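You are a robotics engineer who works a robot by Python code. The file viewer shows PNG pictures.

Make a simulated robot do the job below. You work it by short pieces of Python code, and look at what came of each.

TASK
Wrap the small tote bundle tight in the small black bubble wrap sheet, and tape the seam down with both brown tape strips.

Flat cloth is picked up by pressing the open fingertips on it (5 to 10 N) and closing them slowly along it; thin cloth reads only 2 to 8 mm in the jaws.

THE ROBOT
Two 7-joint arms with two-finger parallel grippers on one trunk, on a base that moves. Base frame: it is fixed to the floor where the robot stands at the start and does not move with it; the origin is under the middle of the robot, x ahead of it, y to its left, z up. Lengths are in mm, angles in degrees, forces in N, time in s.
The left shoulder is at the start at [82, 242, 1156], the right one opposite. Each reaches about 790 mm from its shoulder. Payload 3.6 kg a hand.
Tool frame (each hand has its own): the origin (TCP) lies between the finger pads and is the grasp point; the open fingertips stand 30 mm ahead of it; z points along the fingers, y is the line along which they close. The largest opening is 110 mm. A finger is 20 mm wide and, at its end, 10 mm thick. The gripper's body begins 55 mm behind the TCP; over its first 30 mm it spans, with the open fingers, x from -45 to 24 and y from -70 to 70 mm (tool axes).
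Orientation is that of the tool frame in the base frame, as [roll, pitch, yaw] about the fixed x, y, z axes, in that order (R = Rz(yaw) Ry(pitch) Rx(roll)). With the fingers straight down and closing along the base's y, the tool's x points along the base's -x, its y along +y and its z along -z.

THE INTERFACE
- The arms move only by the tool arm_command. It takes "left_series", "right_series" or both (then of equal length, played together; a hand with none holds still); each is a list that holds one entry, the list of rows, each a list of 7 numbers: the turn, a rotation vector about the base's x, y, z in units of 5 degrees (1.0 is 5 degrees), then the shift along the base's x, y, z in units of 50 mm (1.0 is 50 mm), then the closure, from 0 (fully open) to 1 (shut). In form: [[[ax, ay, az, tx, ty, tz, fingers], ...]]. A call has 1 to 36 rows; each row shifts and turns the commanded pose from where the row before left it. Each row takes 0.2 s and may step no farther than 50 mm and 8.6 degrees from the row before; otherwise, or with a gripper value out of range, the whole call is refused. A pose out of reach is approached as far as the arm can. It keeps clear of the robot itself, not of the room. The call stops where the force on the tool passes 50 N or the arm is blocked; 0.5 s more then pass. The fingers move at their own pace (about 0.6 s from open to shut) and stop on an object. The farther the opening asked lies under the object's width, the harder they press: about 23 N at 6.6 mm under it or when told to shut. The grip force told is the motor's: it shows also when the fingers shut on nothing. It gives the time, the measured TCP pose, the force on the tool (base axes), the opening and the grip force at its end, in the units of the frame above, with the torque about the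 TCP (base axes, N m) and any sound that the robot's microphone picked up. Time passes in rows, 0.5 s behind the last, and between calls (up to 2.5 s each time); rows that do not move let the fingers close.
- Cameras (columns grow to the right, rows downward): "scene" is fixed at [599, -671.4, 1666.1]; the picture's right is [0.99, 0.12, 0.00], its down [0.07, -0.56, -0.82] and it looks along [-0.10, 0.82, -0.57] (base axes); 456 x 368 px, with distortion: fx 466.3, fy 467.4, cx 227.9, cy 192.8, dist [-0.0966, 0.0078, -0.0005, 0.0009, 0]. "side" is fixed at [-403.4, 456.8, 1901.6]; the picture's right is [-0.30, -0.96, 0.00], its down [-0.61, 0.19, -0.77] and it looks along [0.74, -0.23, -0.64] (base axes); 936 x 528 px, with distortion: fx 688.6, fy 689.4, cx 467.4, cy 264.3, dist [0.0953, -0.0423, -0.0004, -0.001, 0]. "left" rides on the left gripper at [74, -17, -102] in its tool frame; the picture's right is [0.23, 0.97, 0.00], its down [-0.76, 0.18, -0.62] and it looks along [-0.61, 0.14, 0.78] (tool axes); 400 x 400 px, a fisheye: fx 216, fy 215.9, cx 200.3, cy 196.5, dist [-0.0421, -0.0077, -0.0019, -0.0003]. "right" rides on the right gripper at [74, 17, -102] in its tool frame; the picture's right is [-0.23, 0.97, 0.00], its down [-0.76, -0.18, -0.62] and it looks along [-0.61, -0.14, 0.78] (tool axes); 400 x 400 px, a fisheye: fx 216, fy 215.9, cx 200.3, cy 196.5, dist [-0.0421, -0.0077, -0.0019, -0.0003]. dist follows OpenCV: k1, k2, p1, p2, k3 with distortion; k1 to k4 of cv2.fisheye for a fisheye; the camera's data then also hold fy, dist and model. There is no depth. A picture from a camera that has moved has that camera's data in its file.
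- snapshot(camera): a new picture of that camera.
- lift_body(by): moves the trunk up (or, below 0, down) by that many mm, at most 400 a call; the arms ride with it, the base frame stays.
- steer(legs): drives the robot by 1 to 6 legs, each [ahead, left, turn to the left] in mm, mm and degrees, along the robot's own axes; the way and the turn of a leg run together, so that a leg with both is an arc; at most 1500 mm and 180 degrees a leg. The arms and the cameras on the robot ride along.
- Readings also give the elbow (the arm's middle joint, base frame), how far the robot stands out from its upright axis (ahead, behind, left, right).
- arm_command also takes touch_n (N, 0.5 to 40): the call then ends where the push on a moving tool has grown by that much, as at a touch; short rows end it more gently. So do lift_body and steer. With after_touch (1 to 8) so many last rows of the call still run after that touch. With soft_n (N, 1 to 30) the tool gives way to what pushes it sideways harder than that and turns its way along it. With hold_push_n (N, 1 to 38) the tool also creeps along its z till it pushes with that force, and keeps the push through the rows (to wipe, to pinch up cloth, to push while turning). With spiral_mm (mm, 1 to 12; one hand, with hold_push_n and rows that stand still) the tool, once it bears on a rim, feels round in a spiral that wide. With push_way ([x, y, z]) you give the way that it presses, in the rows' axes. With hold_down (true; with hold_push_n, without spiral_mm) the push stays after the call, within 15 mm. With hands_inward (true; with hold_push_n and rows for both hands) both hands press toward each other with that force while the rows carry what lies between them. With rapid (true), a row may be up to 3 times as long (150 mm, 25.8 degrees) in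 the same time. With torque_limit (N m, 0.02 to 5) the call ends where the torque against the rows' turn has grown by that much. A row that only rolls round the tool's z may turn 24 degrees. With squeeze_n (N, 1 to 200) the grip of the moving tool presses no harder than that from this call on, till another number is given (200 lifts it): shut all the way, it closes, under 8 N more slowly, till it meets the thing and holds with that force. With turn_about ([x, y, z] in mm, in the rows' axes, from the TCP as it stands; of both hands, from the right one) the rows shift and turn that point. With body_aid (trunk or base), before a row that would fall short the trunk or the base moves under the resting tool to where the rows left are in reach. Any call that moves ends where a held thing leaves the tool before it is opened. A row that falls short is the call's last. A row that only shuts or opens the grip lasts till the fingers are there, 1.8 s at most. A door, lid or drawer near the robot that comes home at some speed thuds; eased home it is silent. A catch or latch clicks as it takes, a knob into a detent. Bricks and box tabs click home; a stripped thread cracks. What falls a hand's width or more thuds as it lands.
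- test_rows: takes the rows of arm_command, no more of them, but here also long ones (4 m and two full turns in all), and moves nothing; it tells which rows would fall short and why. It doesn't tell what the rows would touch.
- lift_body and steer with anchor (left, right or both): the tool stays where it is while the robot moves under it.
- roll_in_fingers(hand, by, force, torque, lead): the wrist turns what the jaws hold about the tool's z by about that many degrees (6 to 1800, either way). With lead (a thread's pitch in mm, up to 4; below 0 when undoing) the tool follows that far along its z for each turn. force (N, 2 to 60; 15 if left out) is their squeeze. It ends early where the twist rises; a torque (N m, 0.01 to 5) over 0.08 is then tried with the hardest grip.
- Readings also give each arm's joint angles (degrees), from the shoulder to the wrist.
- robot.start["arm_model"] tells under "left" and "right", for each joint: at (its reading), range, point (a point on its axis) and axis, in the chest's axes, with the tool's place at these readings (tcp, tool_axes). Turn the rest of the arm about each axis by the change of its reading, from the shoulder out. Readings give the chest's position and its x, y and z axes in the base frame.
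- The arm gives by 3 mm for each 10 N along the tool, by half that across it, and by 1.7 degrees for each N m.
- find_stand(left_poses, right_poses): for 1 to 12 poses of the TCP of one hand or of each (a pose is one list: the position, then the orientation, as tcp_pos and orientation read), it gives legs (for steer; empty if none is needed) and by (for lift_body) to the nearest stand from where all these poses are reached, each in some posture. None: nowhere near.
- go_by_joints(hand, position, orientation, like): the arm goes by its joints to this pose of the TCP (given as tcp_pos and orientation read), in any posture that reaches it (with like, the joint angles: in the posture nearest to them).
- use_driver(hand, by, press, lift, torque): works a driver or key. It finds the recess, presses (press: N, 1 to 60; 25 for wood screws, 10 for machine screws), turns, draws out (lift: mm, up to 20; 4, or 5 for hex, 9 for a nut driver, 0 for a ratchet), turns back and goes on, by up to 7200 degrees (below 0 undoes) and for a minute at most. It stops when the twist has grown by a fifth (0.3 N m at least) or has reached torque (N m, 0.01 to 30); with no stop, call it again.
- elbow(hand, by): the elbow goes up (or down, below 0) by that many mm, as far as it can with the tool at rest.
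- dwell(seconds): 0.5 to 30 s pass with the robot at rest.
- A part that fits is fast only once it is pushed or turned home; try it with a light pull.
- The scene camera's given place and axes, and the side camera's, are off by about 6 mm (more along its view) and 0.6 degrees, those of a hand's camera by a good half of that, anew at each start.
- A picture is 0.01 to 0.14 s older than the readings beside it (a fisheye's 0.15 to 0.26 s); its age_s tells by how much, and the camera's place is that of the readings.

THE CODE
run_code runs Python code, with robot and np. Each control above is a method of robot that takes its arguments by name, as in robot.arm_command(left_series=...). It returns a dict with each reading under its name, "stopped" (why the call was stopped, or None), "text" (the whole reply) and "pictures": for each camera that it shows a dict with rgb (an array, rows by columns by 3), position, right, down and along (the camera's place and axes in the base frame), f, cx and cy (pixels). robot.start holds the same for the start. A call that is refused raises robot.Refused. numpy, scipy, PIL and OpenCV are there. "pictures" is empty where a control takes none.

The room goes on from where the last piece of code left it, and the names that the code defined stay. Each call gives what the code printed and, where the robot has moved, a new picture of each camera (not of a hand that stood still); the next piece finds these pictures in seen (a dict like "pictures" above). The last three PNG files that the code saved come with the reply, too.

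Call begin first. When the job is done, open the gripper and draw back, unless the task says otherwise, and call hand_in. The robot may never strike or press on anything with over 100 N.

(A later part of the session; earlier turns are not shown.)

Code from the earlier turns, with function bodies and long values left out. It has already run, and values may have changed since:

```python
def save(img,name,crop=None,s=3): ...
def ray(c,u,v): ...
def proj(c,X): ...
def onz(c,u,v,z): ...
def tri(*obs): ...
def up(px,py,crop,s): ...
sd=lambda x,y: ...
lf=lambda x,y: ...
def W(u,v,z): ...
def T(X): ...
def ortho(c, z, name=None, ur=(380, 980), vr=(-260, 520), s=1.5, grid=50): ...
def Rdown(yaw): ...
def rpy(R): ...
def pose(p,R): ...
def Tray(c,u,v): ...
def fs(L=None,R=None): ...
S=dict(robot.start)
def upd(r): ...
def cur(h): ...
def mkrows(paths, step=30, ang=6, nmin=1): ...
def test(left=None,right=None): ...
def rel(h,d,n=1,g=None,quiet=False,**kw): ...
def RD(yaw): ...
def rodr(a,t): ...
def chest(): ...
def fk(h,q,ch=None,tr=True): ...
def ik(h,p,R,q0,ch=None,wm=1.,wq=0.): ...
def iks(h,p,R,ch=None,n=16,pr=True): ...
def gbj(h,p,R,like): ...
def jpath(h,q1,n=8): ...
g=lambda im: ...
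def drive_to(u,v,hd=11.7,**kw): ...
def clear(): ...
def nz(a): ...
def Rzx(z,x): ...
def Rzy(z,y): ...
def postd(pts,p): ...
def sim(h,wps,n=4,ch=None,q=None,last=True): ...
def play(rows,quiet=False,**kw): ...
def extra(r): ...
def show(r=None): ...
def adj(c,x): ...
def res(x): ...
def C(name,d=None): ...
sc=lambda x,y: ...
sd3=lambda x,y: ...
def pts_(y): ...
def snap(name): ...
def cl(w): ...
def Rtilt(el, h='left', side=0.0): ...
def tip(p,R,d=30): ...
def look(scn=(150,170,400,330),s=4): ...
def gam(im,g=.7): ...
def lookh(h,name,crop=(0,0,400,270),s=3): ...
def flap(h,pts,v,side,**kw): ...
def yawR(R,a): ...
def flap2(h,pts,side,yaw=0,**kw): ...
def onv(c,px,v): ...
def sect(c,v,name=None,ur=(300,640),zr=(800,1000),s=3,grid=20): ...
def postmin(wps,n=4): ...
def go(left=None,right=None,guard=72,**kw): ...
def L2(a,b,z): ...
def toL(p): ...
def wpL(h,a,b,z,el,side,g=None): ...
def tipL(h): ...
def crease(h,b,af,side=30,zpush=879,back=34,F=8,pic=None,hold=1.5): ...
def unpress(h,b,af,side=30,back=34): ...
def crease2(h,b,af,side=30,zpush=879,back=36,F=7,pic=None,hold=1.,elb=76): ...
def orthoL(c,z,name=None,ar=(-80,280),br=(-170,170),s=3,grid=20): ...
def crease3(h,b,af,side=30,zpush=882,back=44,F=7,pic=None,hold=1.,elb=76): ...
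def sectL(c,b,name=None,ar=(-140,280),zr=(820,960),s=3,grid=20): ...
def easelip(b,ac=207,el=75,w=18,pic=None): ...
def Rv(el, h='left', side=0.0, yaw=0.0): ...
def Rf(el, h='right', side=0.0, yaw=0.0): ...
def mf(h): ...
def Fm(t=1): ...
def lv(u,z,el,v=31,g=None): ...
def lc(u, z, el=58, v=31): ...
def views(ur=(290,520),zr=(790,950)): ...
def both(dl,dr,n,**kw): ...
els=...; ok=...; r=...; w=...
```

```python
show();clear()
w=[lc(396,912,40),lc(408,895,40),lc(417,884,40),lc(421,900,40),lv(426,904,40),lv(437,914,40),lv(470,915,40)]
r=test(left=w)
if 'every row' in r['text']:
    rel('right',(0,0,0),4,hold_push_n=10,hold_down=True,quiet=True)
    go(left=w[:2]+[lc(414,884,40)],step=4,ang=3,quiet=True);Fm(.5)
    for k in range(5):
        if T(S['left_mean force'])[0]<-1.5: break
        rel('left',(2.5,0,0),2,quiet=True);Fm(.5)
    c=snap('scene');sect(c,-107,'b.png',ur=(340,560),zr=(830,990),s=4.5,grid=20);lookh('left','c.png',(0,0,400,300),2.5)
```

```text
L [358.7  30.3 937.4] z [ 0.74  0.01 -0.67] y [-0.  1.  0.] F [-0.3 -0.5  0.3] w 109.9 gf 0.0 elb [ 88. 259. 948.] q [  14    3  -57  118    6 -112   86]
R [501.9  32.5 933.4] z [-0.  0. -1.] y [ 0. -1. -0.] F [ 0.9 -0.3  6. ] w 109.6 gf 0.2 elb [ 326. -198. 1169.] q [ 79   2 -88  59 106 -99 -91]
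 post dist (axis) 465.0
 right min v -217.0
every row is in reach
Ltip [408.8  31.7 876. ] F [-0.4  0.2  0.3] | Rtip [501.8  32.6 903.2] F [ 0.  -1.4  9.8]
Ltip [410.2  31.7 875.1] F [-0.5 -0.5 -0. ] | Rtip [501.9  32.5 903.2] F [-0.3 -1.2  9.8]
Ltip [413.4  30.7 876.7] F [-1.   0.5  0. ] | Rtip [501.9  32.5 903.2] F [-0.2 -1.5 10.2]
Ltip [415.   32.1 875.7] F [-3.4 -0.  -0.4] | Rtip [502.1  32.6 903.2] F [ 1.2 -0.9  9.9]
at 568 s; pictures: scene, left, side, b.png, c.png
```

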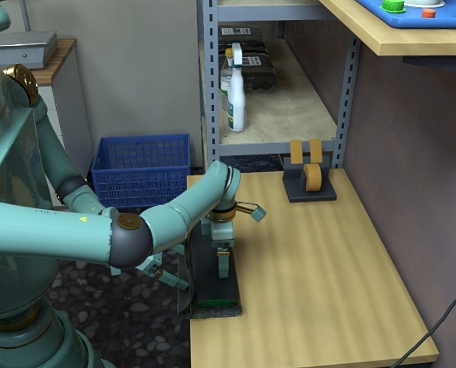

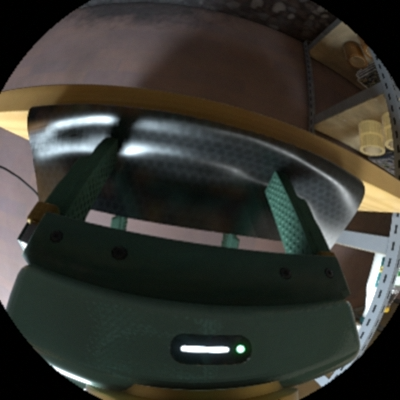

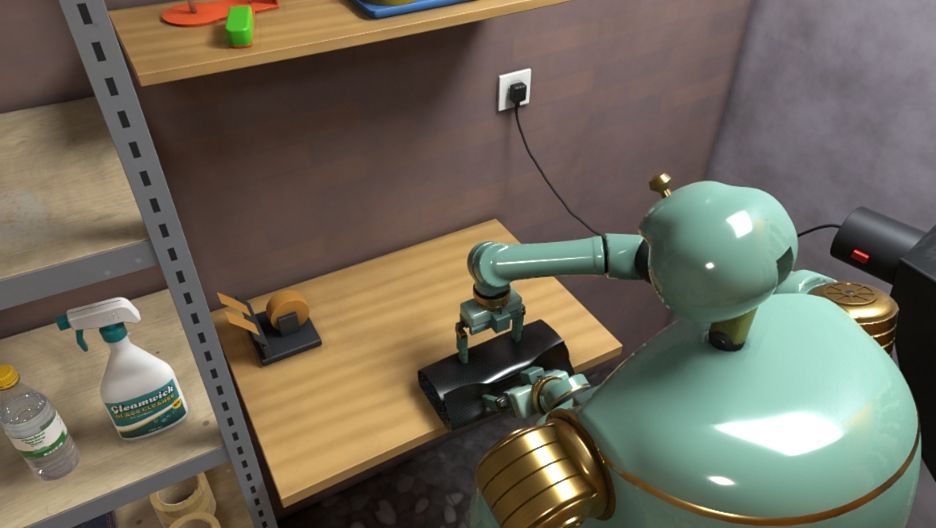

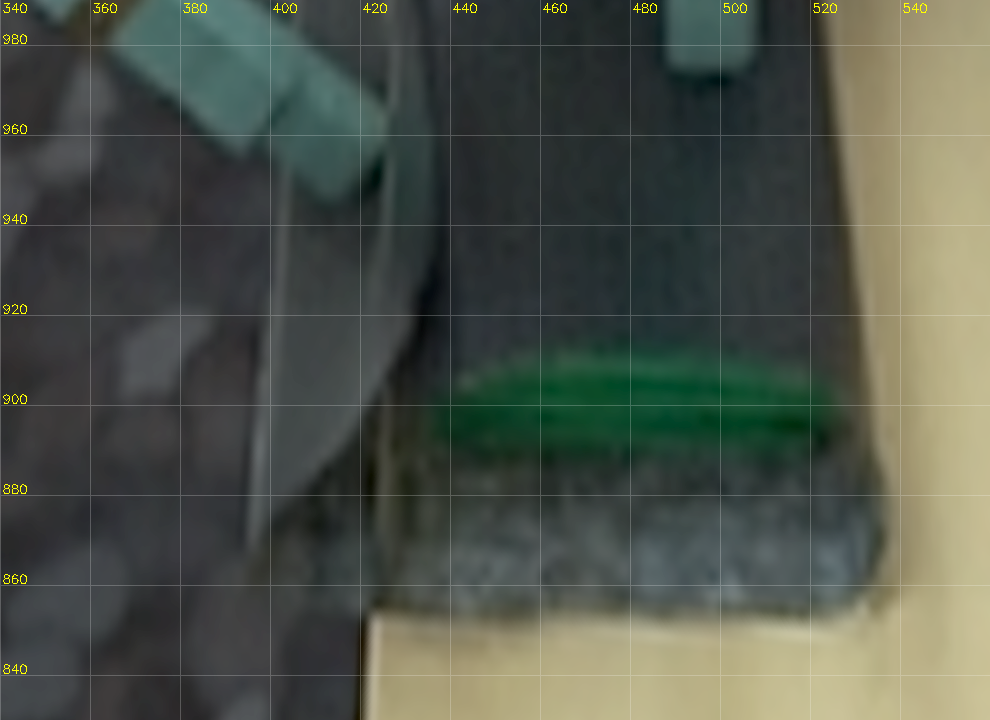

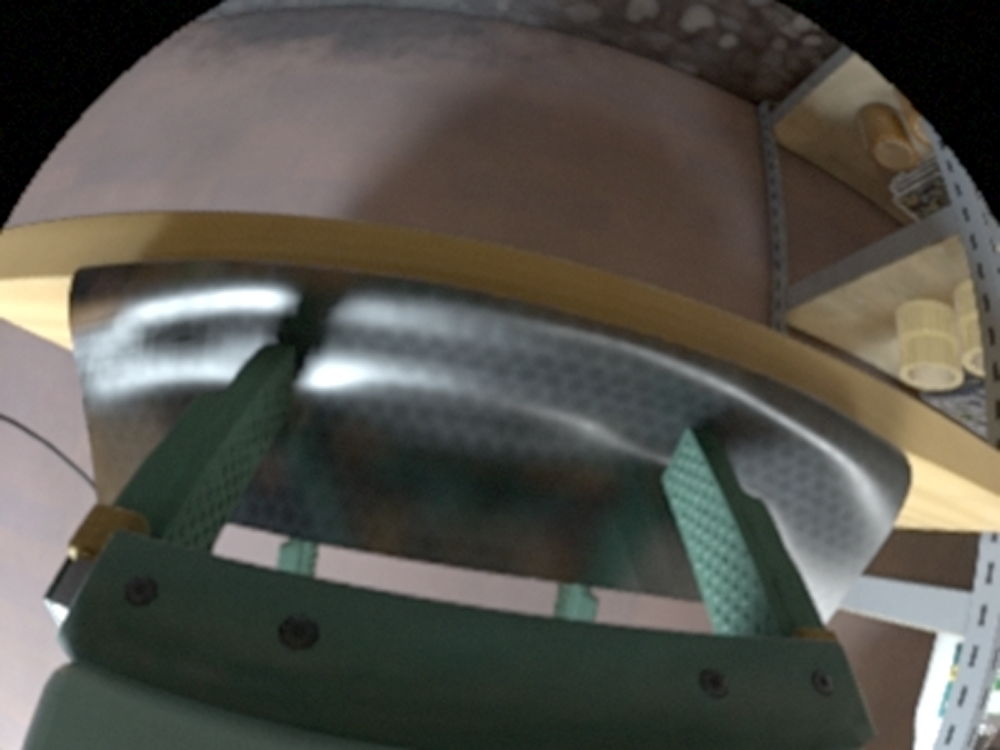

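```python
go(left=[lc(420.5,886,40),lc(421.5,898,40)],step=3,quiet=True);Fm(.5)
go(left=[lv(421,899,42),lv(427,906,44)],step=2.5,quiet=True);Fm(.5)
go(left=[lv(434,911,44),lv(442,914,44)],step=2.5,quiet=True);Fm(.5)
c=snap('scene');sect(c,-107,'b.png',ur=(340,560),zr=(830,990),s=4.5,grid=20);lookh('left','c.png',(0,0,400,300),2.5)
```

```text
Ltip [415.9  29.4 890.5] F [-0.3  0.3  0.1] | Rtip [501.9  32.6 903.2] F [ 0.2 -1.4 10.3]
Ltip [426.7  32.2 907. ] F [ 0.1 -0.1 -0.2] | Rtip [501.9  32.6 903.2] F [-0.5 -1.2 10.2]
Ltip [442.2  30.1 913.5] F [-0.8  0.1  1.3] | Rtip [502.   32.6 903.2] F [ 0.2 -1.5 10.2]
at 575 s; pictures: scene, left, side, b.png, c.png
```

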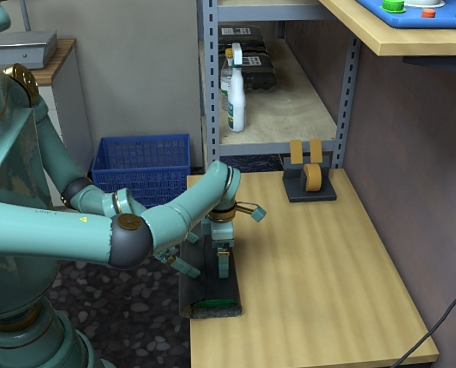

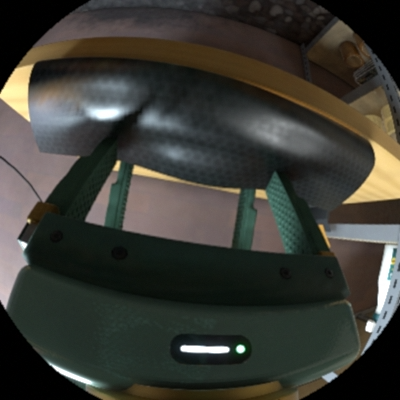

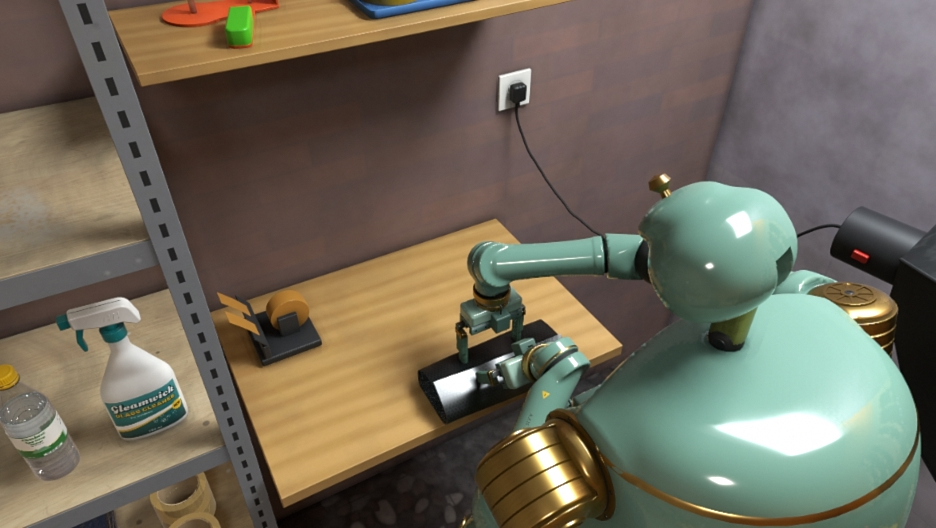

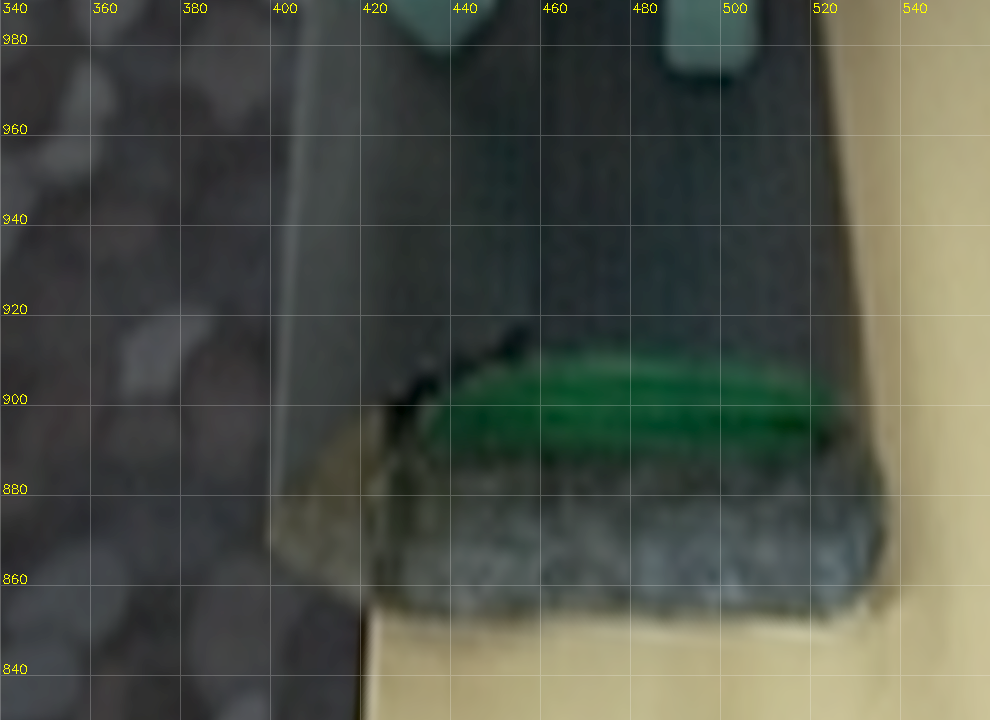

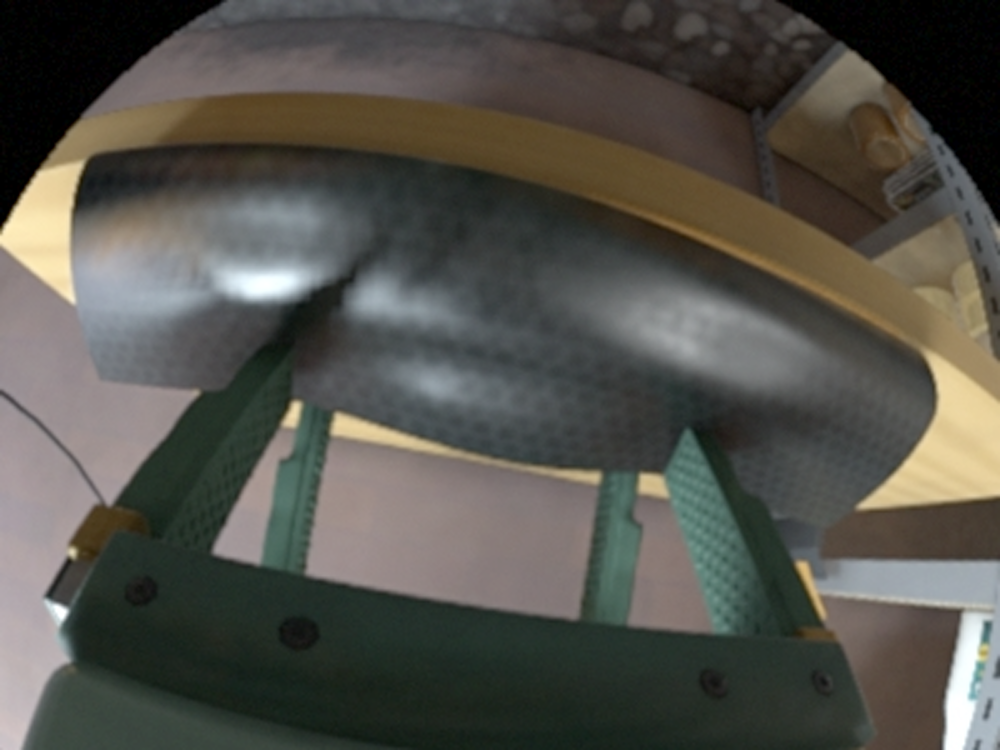

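```python
for k in range(4):
    r=rel('left',(5,0,0),3,hold_push_n=4,push_way=[0,0,-1],quiet=True);Fm(.5)
    if r['stopped']: break
c=snap('scene');sect(c,-107,'b.png',ur=(340,560),zr=(830,990),s=4.5,grid=20);lookh('left','c.png',(0,0,400,300),2.5)
```

```text
Ltip [447.4  30.8 912.3] F [-0.8  0.1  3. ] | Rtip [501.9  32.6 903.2] F [ 0.4 -1.1  9.8]
Ltip [451.1  29.2 914. ] F [-1.1  1.1  4. ] | Rtip [501.9  32.6 903.2] F [ 0.6 -1.3  9.8]
Ltip [455.8  30.5 912. ] F [-1.4  1.   3. ] | Rtip [501.9  32.6 903.2] F [ 0.2 -1.4  9.6]
Ltip [461.7  29.6 912.7] F [-1.7  0.8  3.5] | Rtip [502.   32.6 903.2] F [ 0.7 -1.2  9.4]
at 581 s; pictures: scene, left, side, b.png, c.png
```

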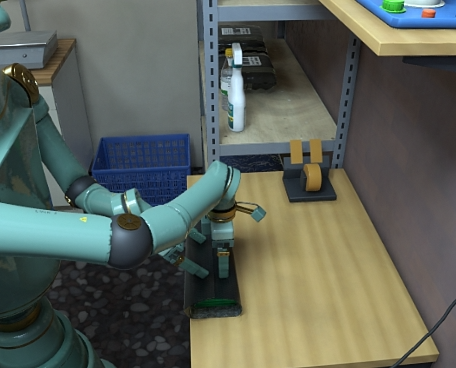

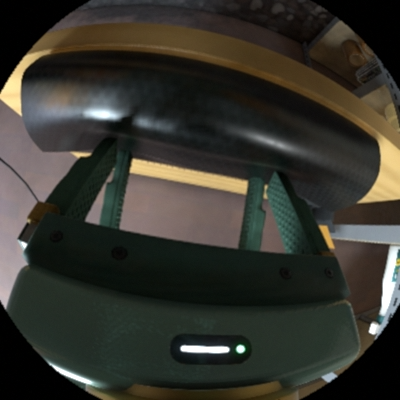

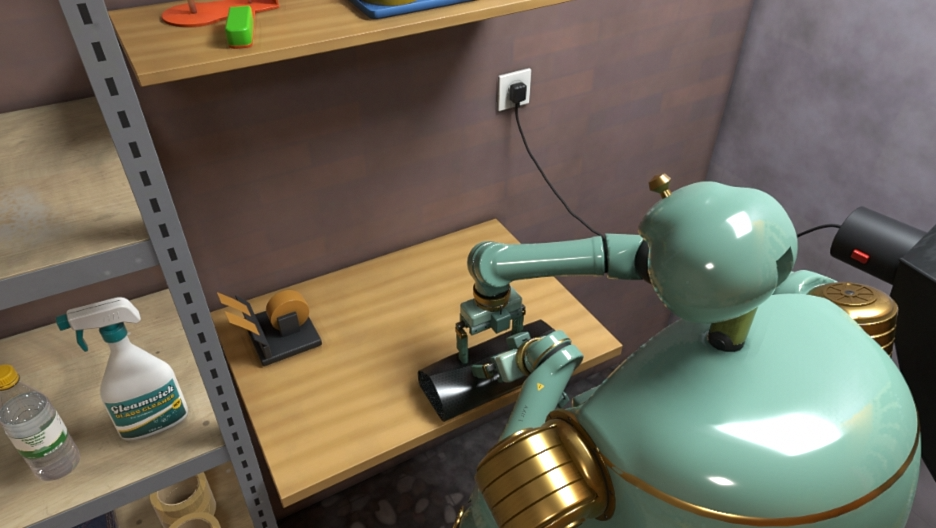

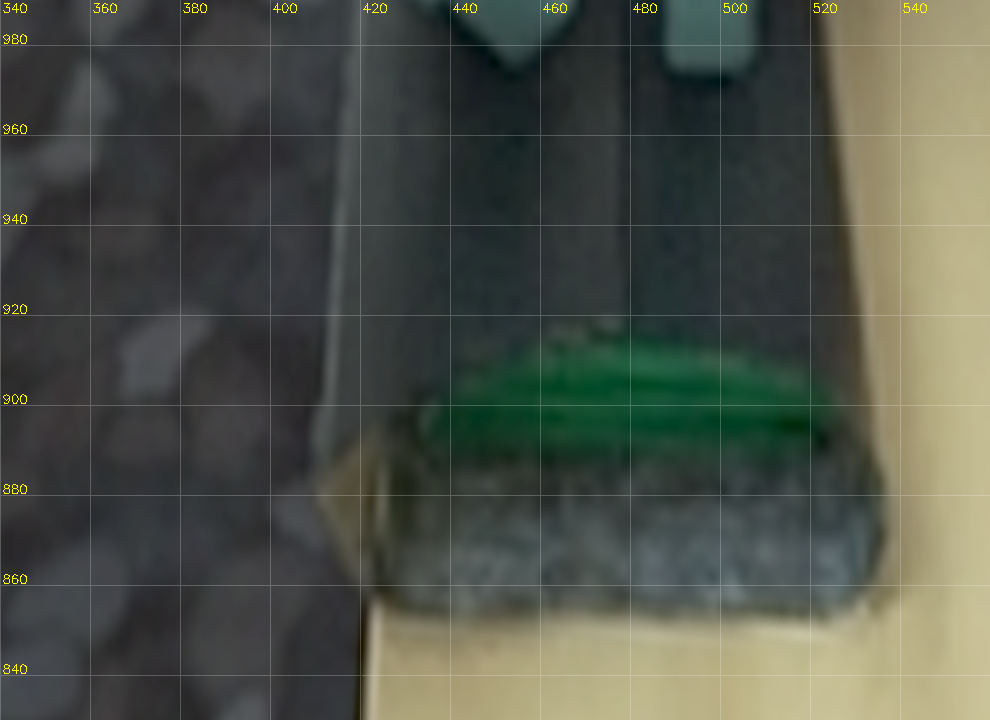

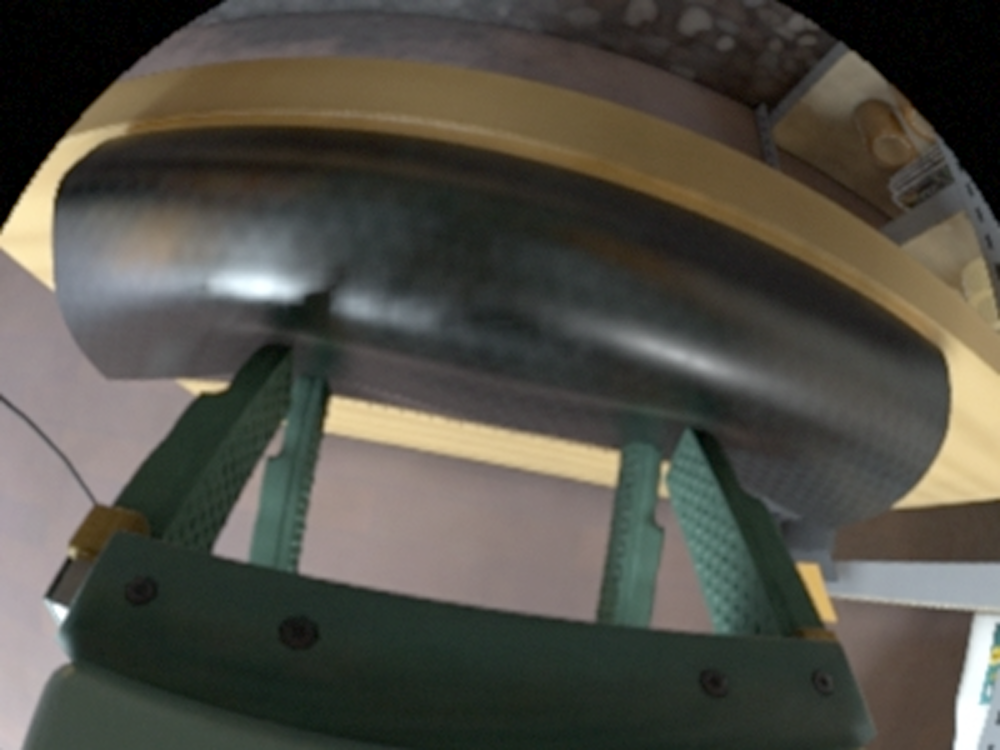

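```python
for k in range(3):
    r=rel('left',(3.3,0,0),3,hold_push_n=8,push_way=[0,0,-1],quiet=True);Fm(.5)
    if r['stopped']: break
c=snap('scene');sect(c,-107,'b.png',ur=(380,560),zr=(830,990),s=5,grid=20);lookh('left','c.png',(0,0,400,300),2.5);lookh('right','a.png',(0,0,400,300),2.5)
```

```text
Ltip [464.   29.8 912. ] F [-3.8 -0.   7.9] | Rtip [502.1  32.5 903.2] F [ 1.8 -1.1  9. ]
Ltip [466.5  29.4 912.6] F [-3.6  1.5  6.9] | Rtip [502.1  32.5 903.2] F [ 1.9 -1.1  8.9]
Ltip [470.2  30.5 911.8] F [-3.2  0.5  6.8] | Rtip [502.9  31.2 903. ] F [ 2.2 -1.2  9.8]
at 585 s; pictures: scene, left, side, b.png, c.png, a.png
```

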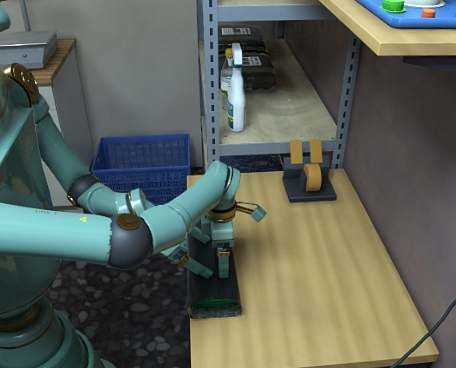

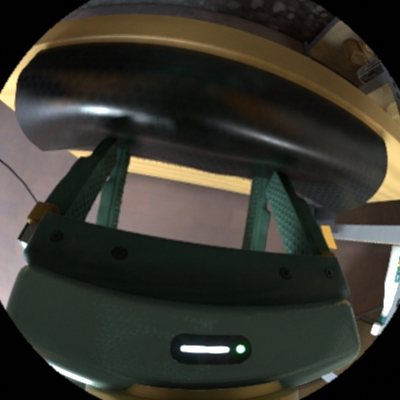

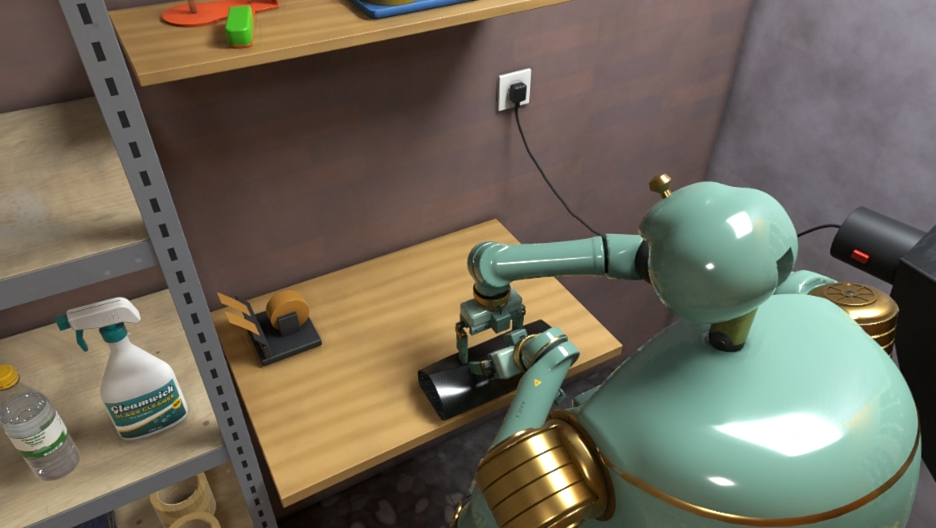

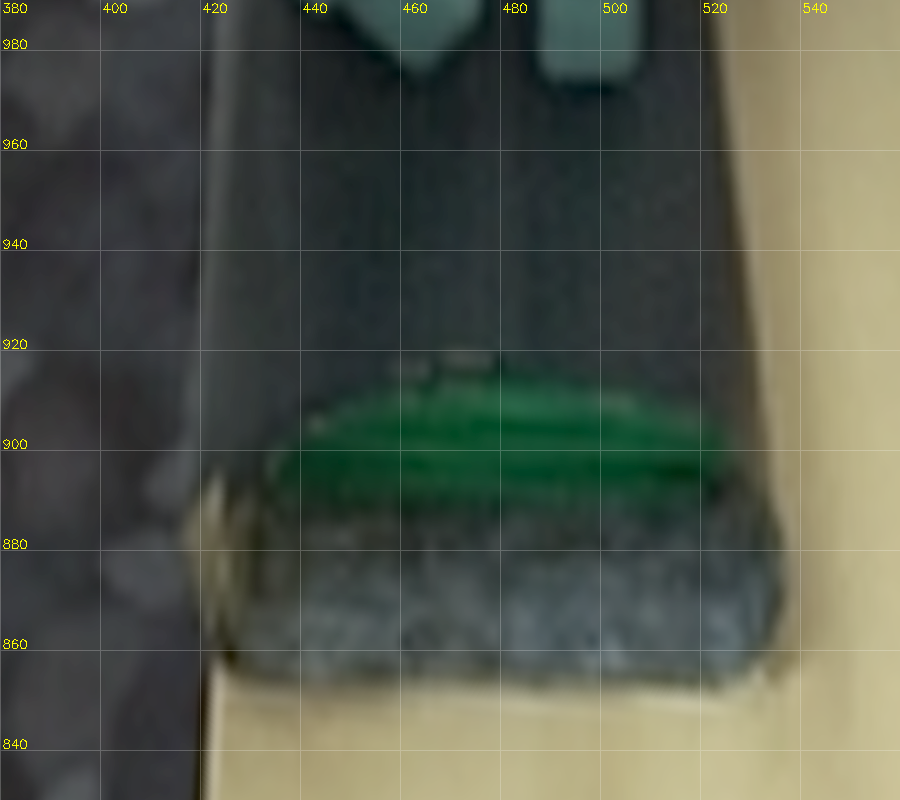

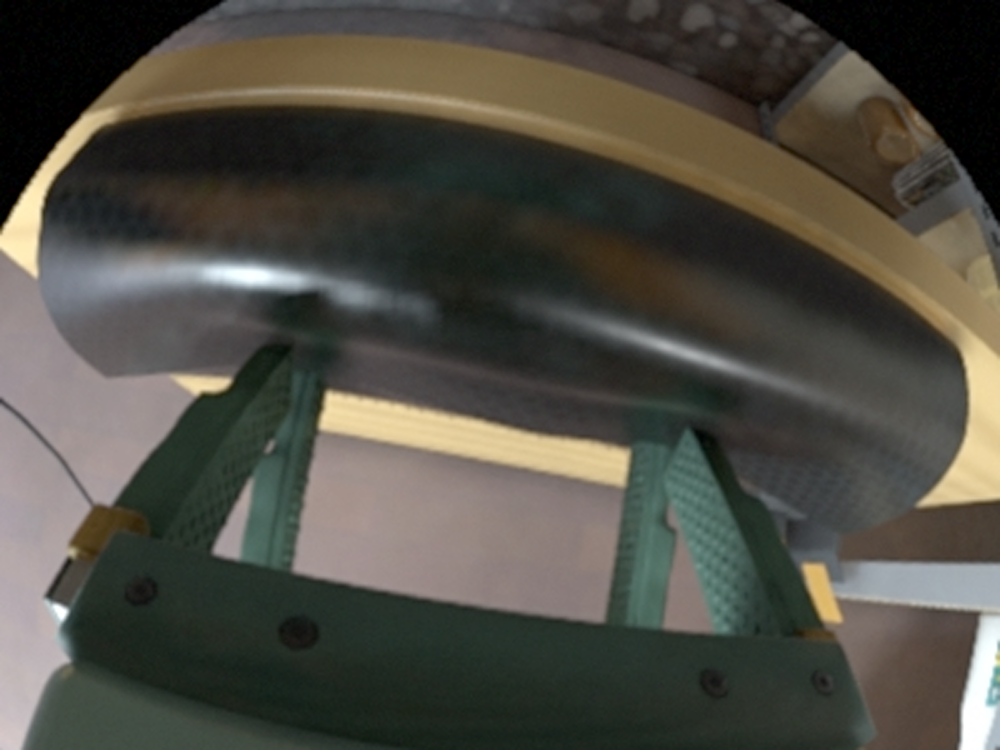

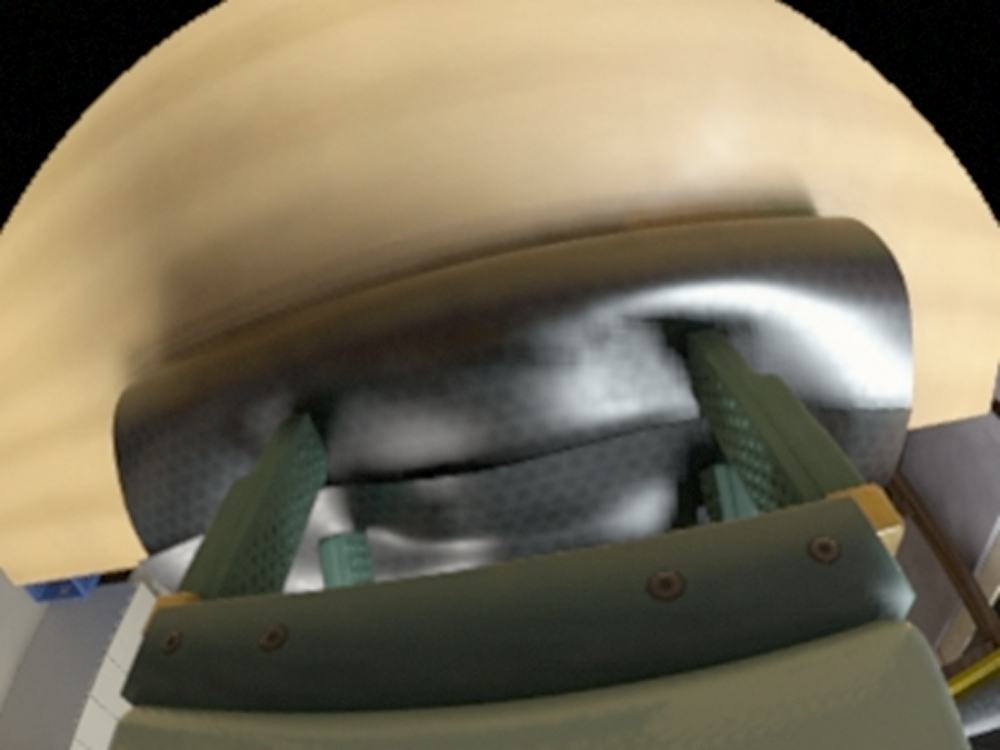

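```python
rel('left',(0,0,0),4,hold_push_n=9,push_way=[0,0,-1],hold_down=True,quiet=True);Fm(.5)
go(right=[(tip((503,31,915),Rf(90)),Rf(90)),(tip((520,25,960),Rf(88)),Rf(88))],step=6,quiet=True);Fm(.5)
c=snap('right');ortho(c,908,'a.png',ur=(430,580),vr=(-140,200),s=3,grid=20);save(gam(c['rgb']),'c.png',(0,0,400,300),2.5)
c=snap('scene');sect(c,-107,'b.png',ur=(380,560),zr=(830,990),s=5,grid=20)
```

```text
Ltip [470.1  29.7 910.9] F [-4.   2.   8.8] | Rtip [502.9  31.2 903. ] F [ 1.5 -1.5  9. ]
Ltip [471.3  30.1 912.6] F [-2.1  0.8  9.3] | Rtip [518.6  25.4 954.7] F [-0.1  0.3  0.4]
at 590 s; pictures: scene, right, side, a.png, c.png, b.png
```

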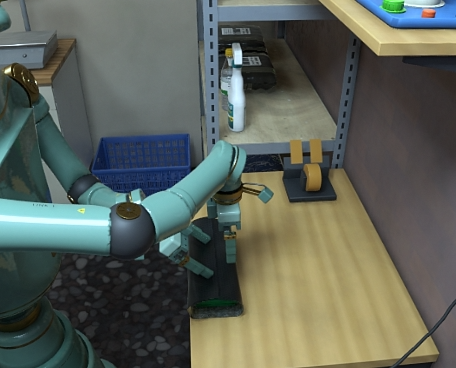

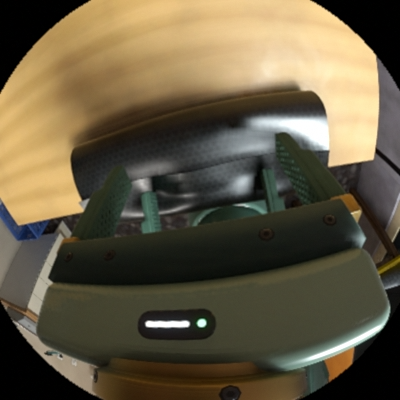

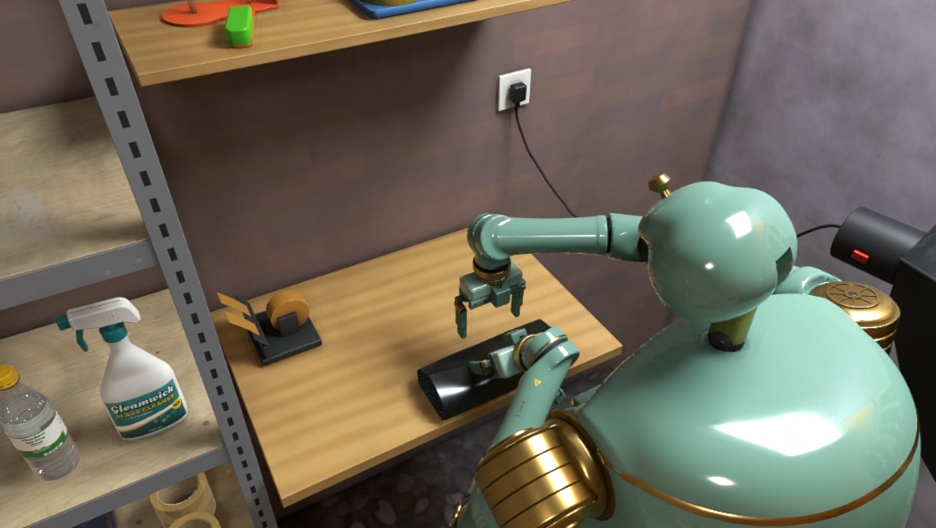

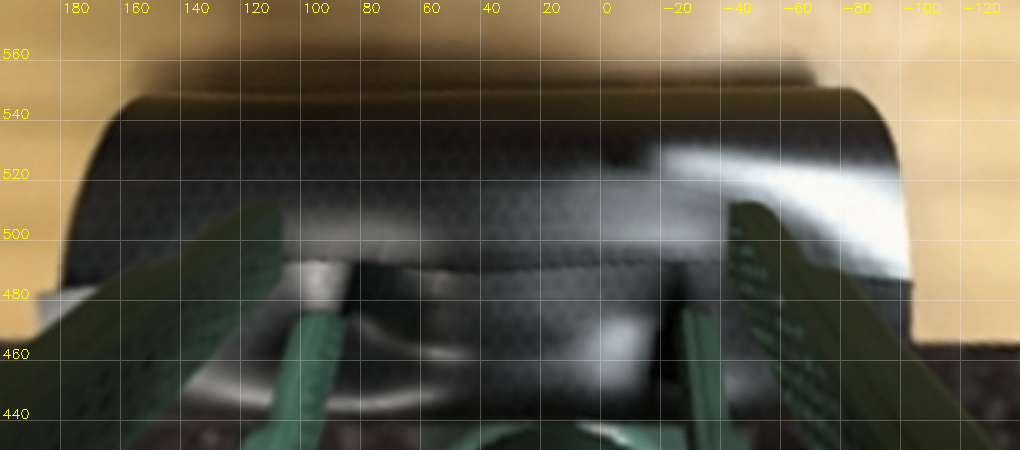

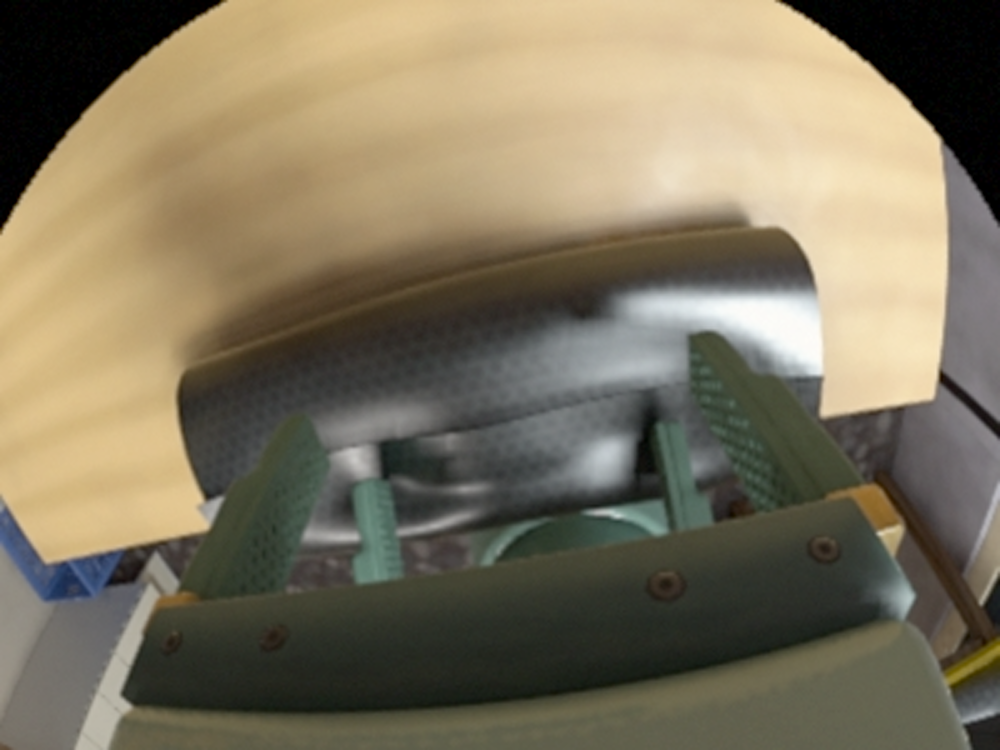

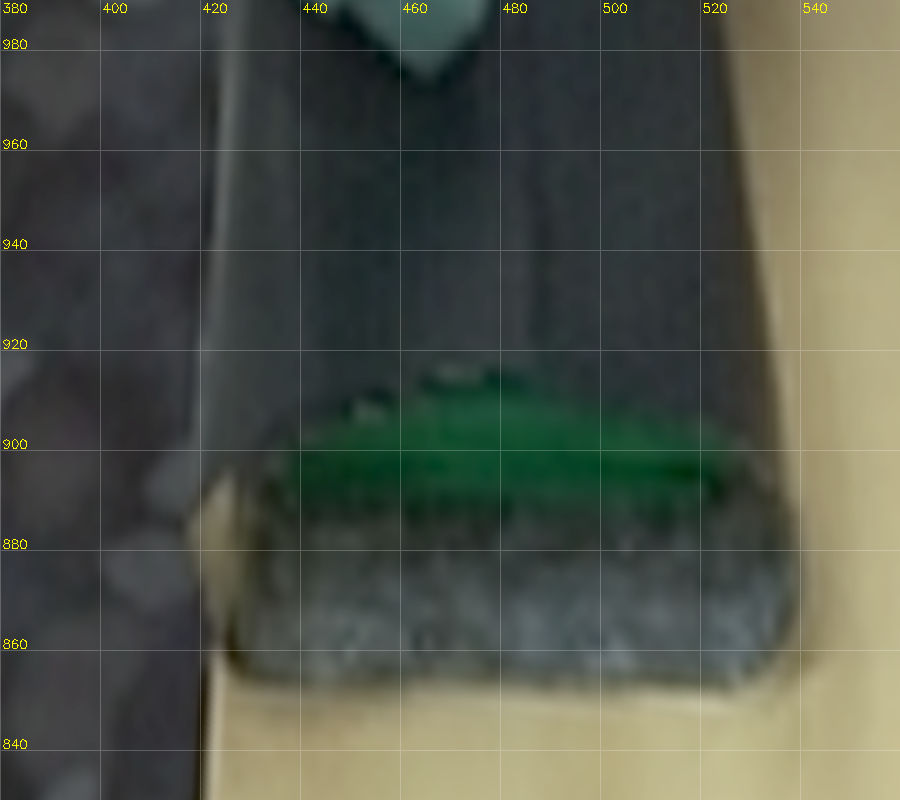

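```python
drive_to(26,22,anchor='left');Fm(.5);clear()
Rp=Rf(114)
w=[(tip((495,20,935),Rp),Rp,cl(40)),(tip((471,20,918),Rp),Rp),(tip((470,20,910),Rp),Rp)]
sim('right',w);test(right=w)
```

```text
L [450.5  28.3 932.3] z [ 0.72  0.   -0.69] y [-0.  1.  0.] F [1.  0.6 8.5] w 109.8 gf 0.1 elb [167. 255. 953.] q [  19    2  -54  112   10 -108   84]
R [568.   26.8 984.8] z [ 0.03 -0.   -1.  ] y [-0. -1.  0.] F [-0.2 -0.6  0.2] w 109.6 gf 0.0 elb [ 385. -201. 1194.] q [  84    3  -86   61  110 -104  -89]
base [26.7 28.4  0. ] 11.6 chest [  57.8   26.7 1257.5]
Ltip [472.3  28.4 911.5] F [ 0.9 -0.   8.4] | Rtip [568.9  26.7 954.9] F [-0.  -0.1 -0. ]
 post dist (axis) 403.0
 right min v -215.0
r [507.  20. 962.] err 0.0 margin 22 post 479 elb [ 376. -178. 1167.] wrist [ 584.   20. 1136.] [  78   -1  -80   48  134 -127  -85]
r [483.  20. 945.] err 0.0 margin 23 post 483 elb [ 374. -198. 1154.] wrist [ 560.   20. 1119.] [  75    2  -82   58  132 -123  -82]
r [482.  20. 937.] err 0.0 margin 25 post 483 elb [ 372. -197. 1149.] wrist [ 560.   20. 1111.] [  74    2  -82   57  130 -122  -83]
every row is in reach
at 593 s; pictures: scene, right, side
```

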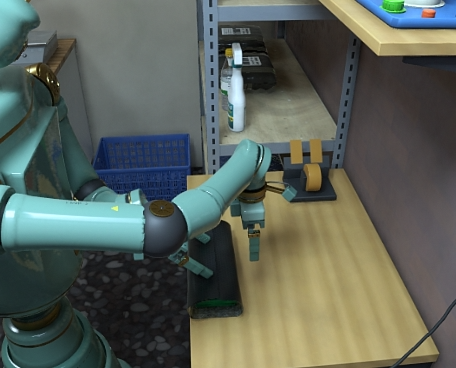

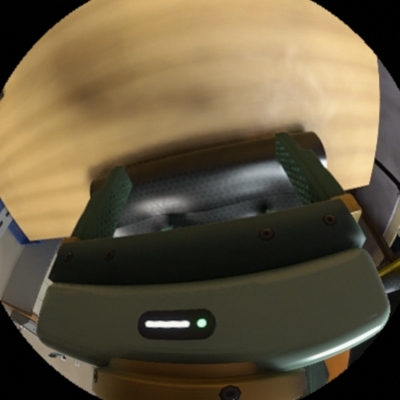

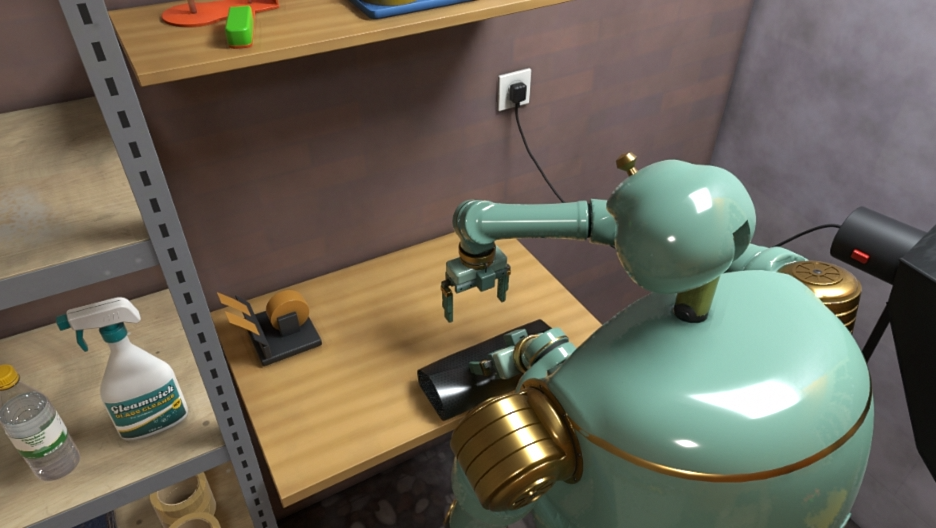

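```python
go(right=w[:2],step=8,ang=4,quiet=True);Fm(.5)
rel('right',(0,0,0),8,hold_push_n=8,push_way=[0,0,-1],hold_down=True,quiet=True);Fm(.5)
c=snap('right');ortho(c,907,'a.png',ur=(430,580),vr=(-140,200),s=3,grid=20);save(gam(c['rgb']),'c.png',(0,0,400,300),2.5)
c=snap('scene');sect(c,-107,'b.png',ur=(380,560),zr=(830,990),s=5,grid=20)
```

```text
Ltip [472.3  28.5 911.5] F [1.5 0.3 8.4] | Rtip [471.8  20.  918.1] F [-0.1  0.4  0.2]
Ltip [472.2  28.4 911.4] F [ 1.3  1.  10.2] | Rtip [470.5  20.4 909.4] F [-0.7 -1.2  8.2]
at 598 s; pictures: scene, right, side, a.png, c.png, b.png
```

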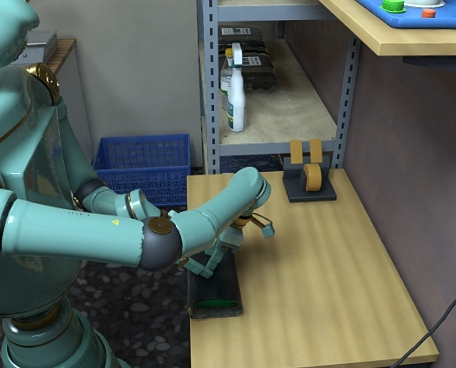

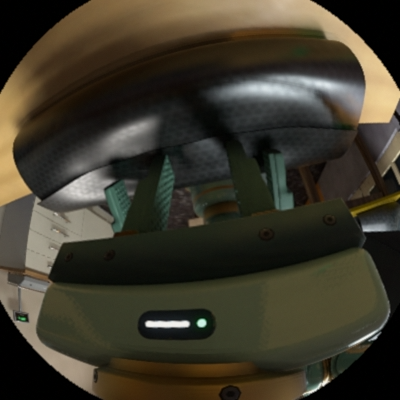

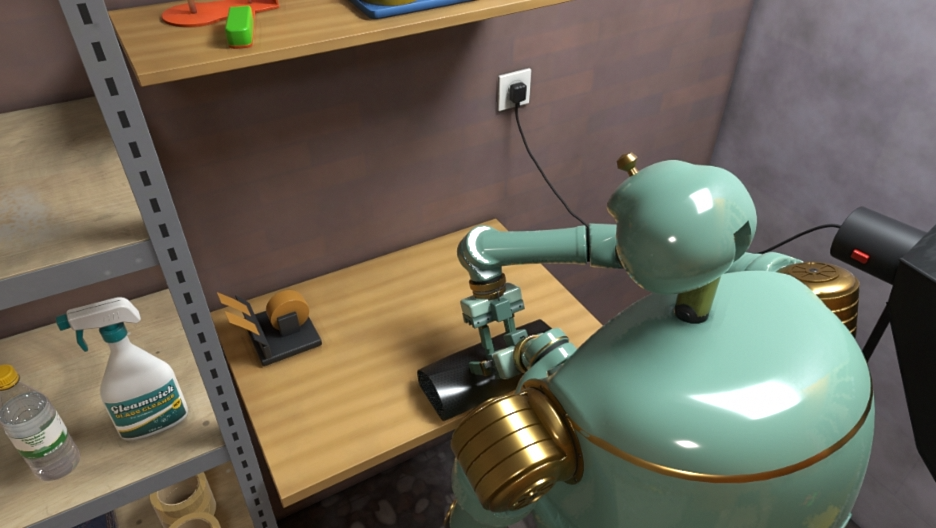

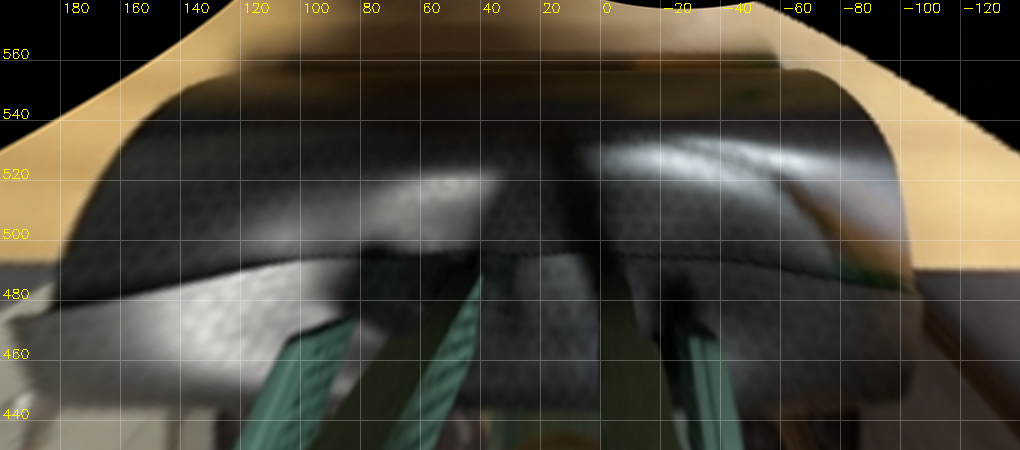

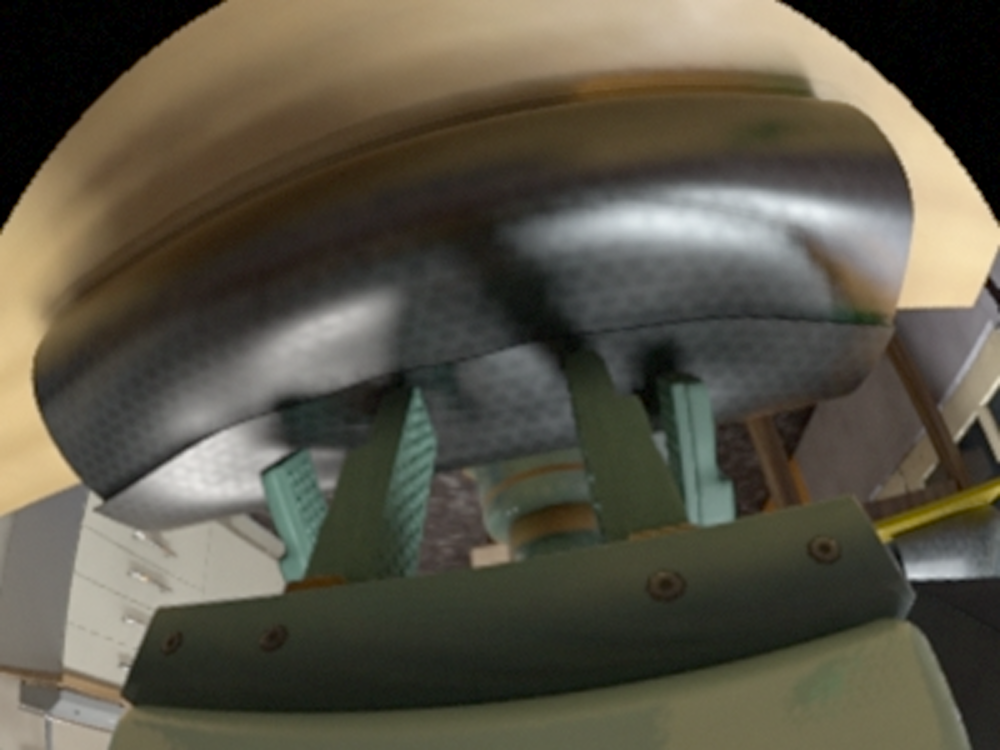

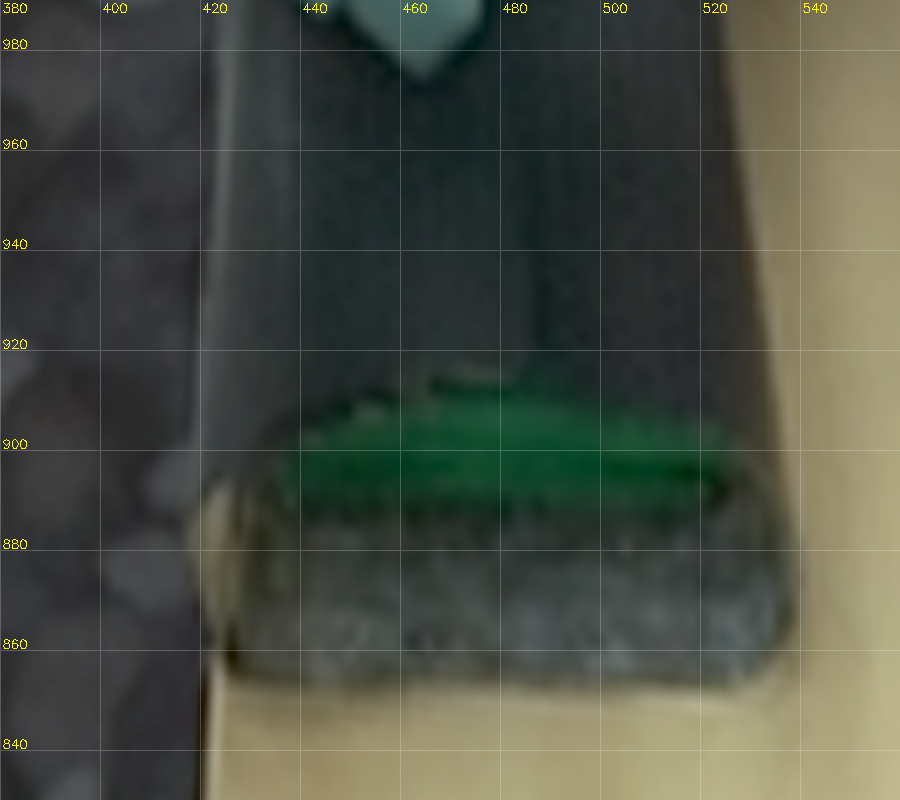

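```python
rel('right',(0,0,0),4,hold_push_n=11,push_way=[0,0,-1],hold_down=True,quiet=True)
go(left=[lv(469,920,44,28.4),lv(452,945,44,28.4)],step=5,quiet=True);Fm(.5)
c=snap('right');ortho(c,907,'a.png',ur=(430,580),vr=(-140,200),s=3,grid=20);lookh('left','c.png',(0,0,400,300),2.5)
c=snap('scene');sect(c,-107,'b.png',ur=(380,560),zr=(830,990),s=5,grid=20)
```

```text
Ltip [450.   28.5 942.2] F [-0.   0.  -0.1] | Rtip [470.9  20.6 909.4] F [-1.5 -1.2 11.7]
at 602 s; pictures: scene, left, side, a.png, c.png, b.png
```

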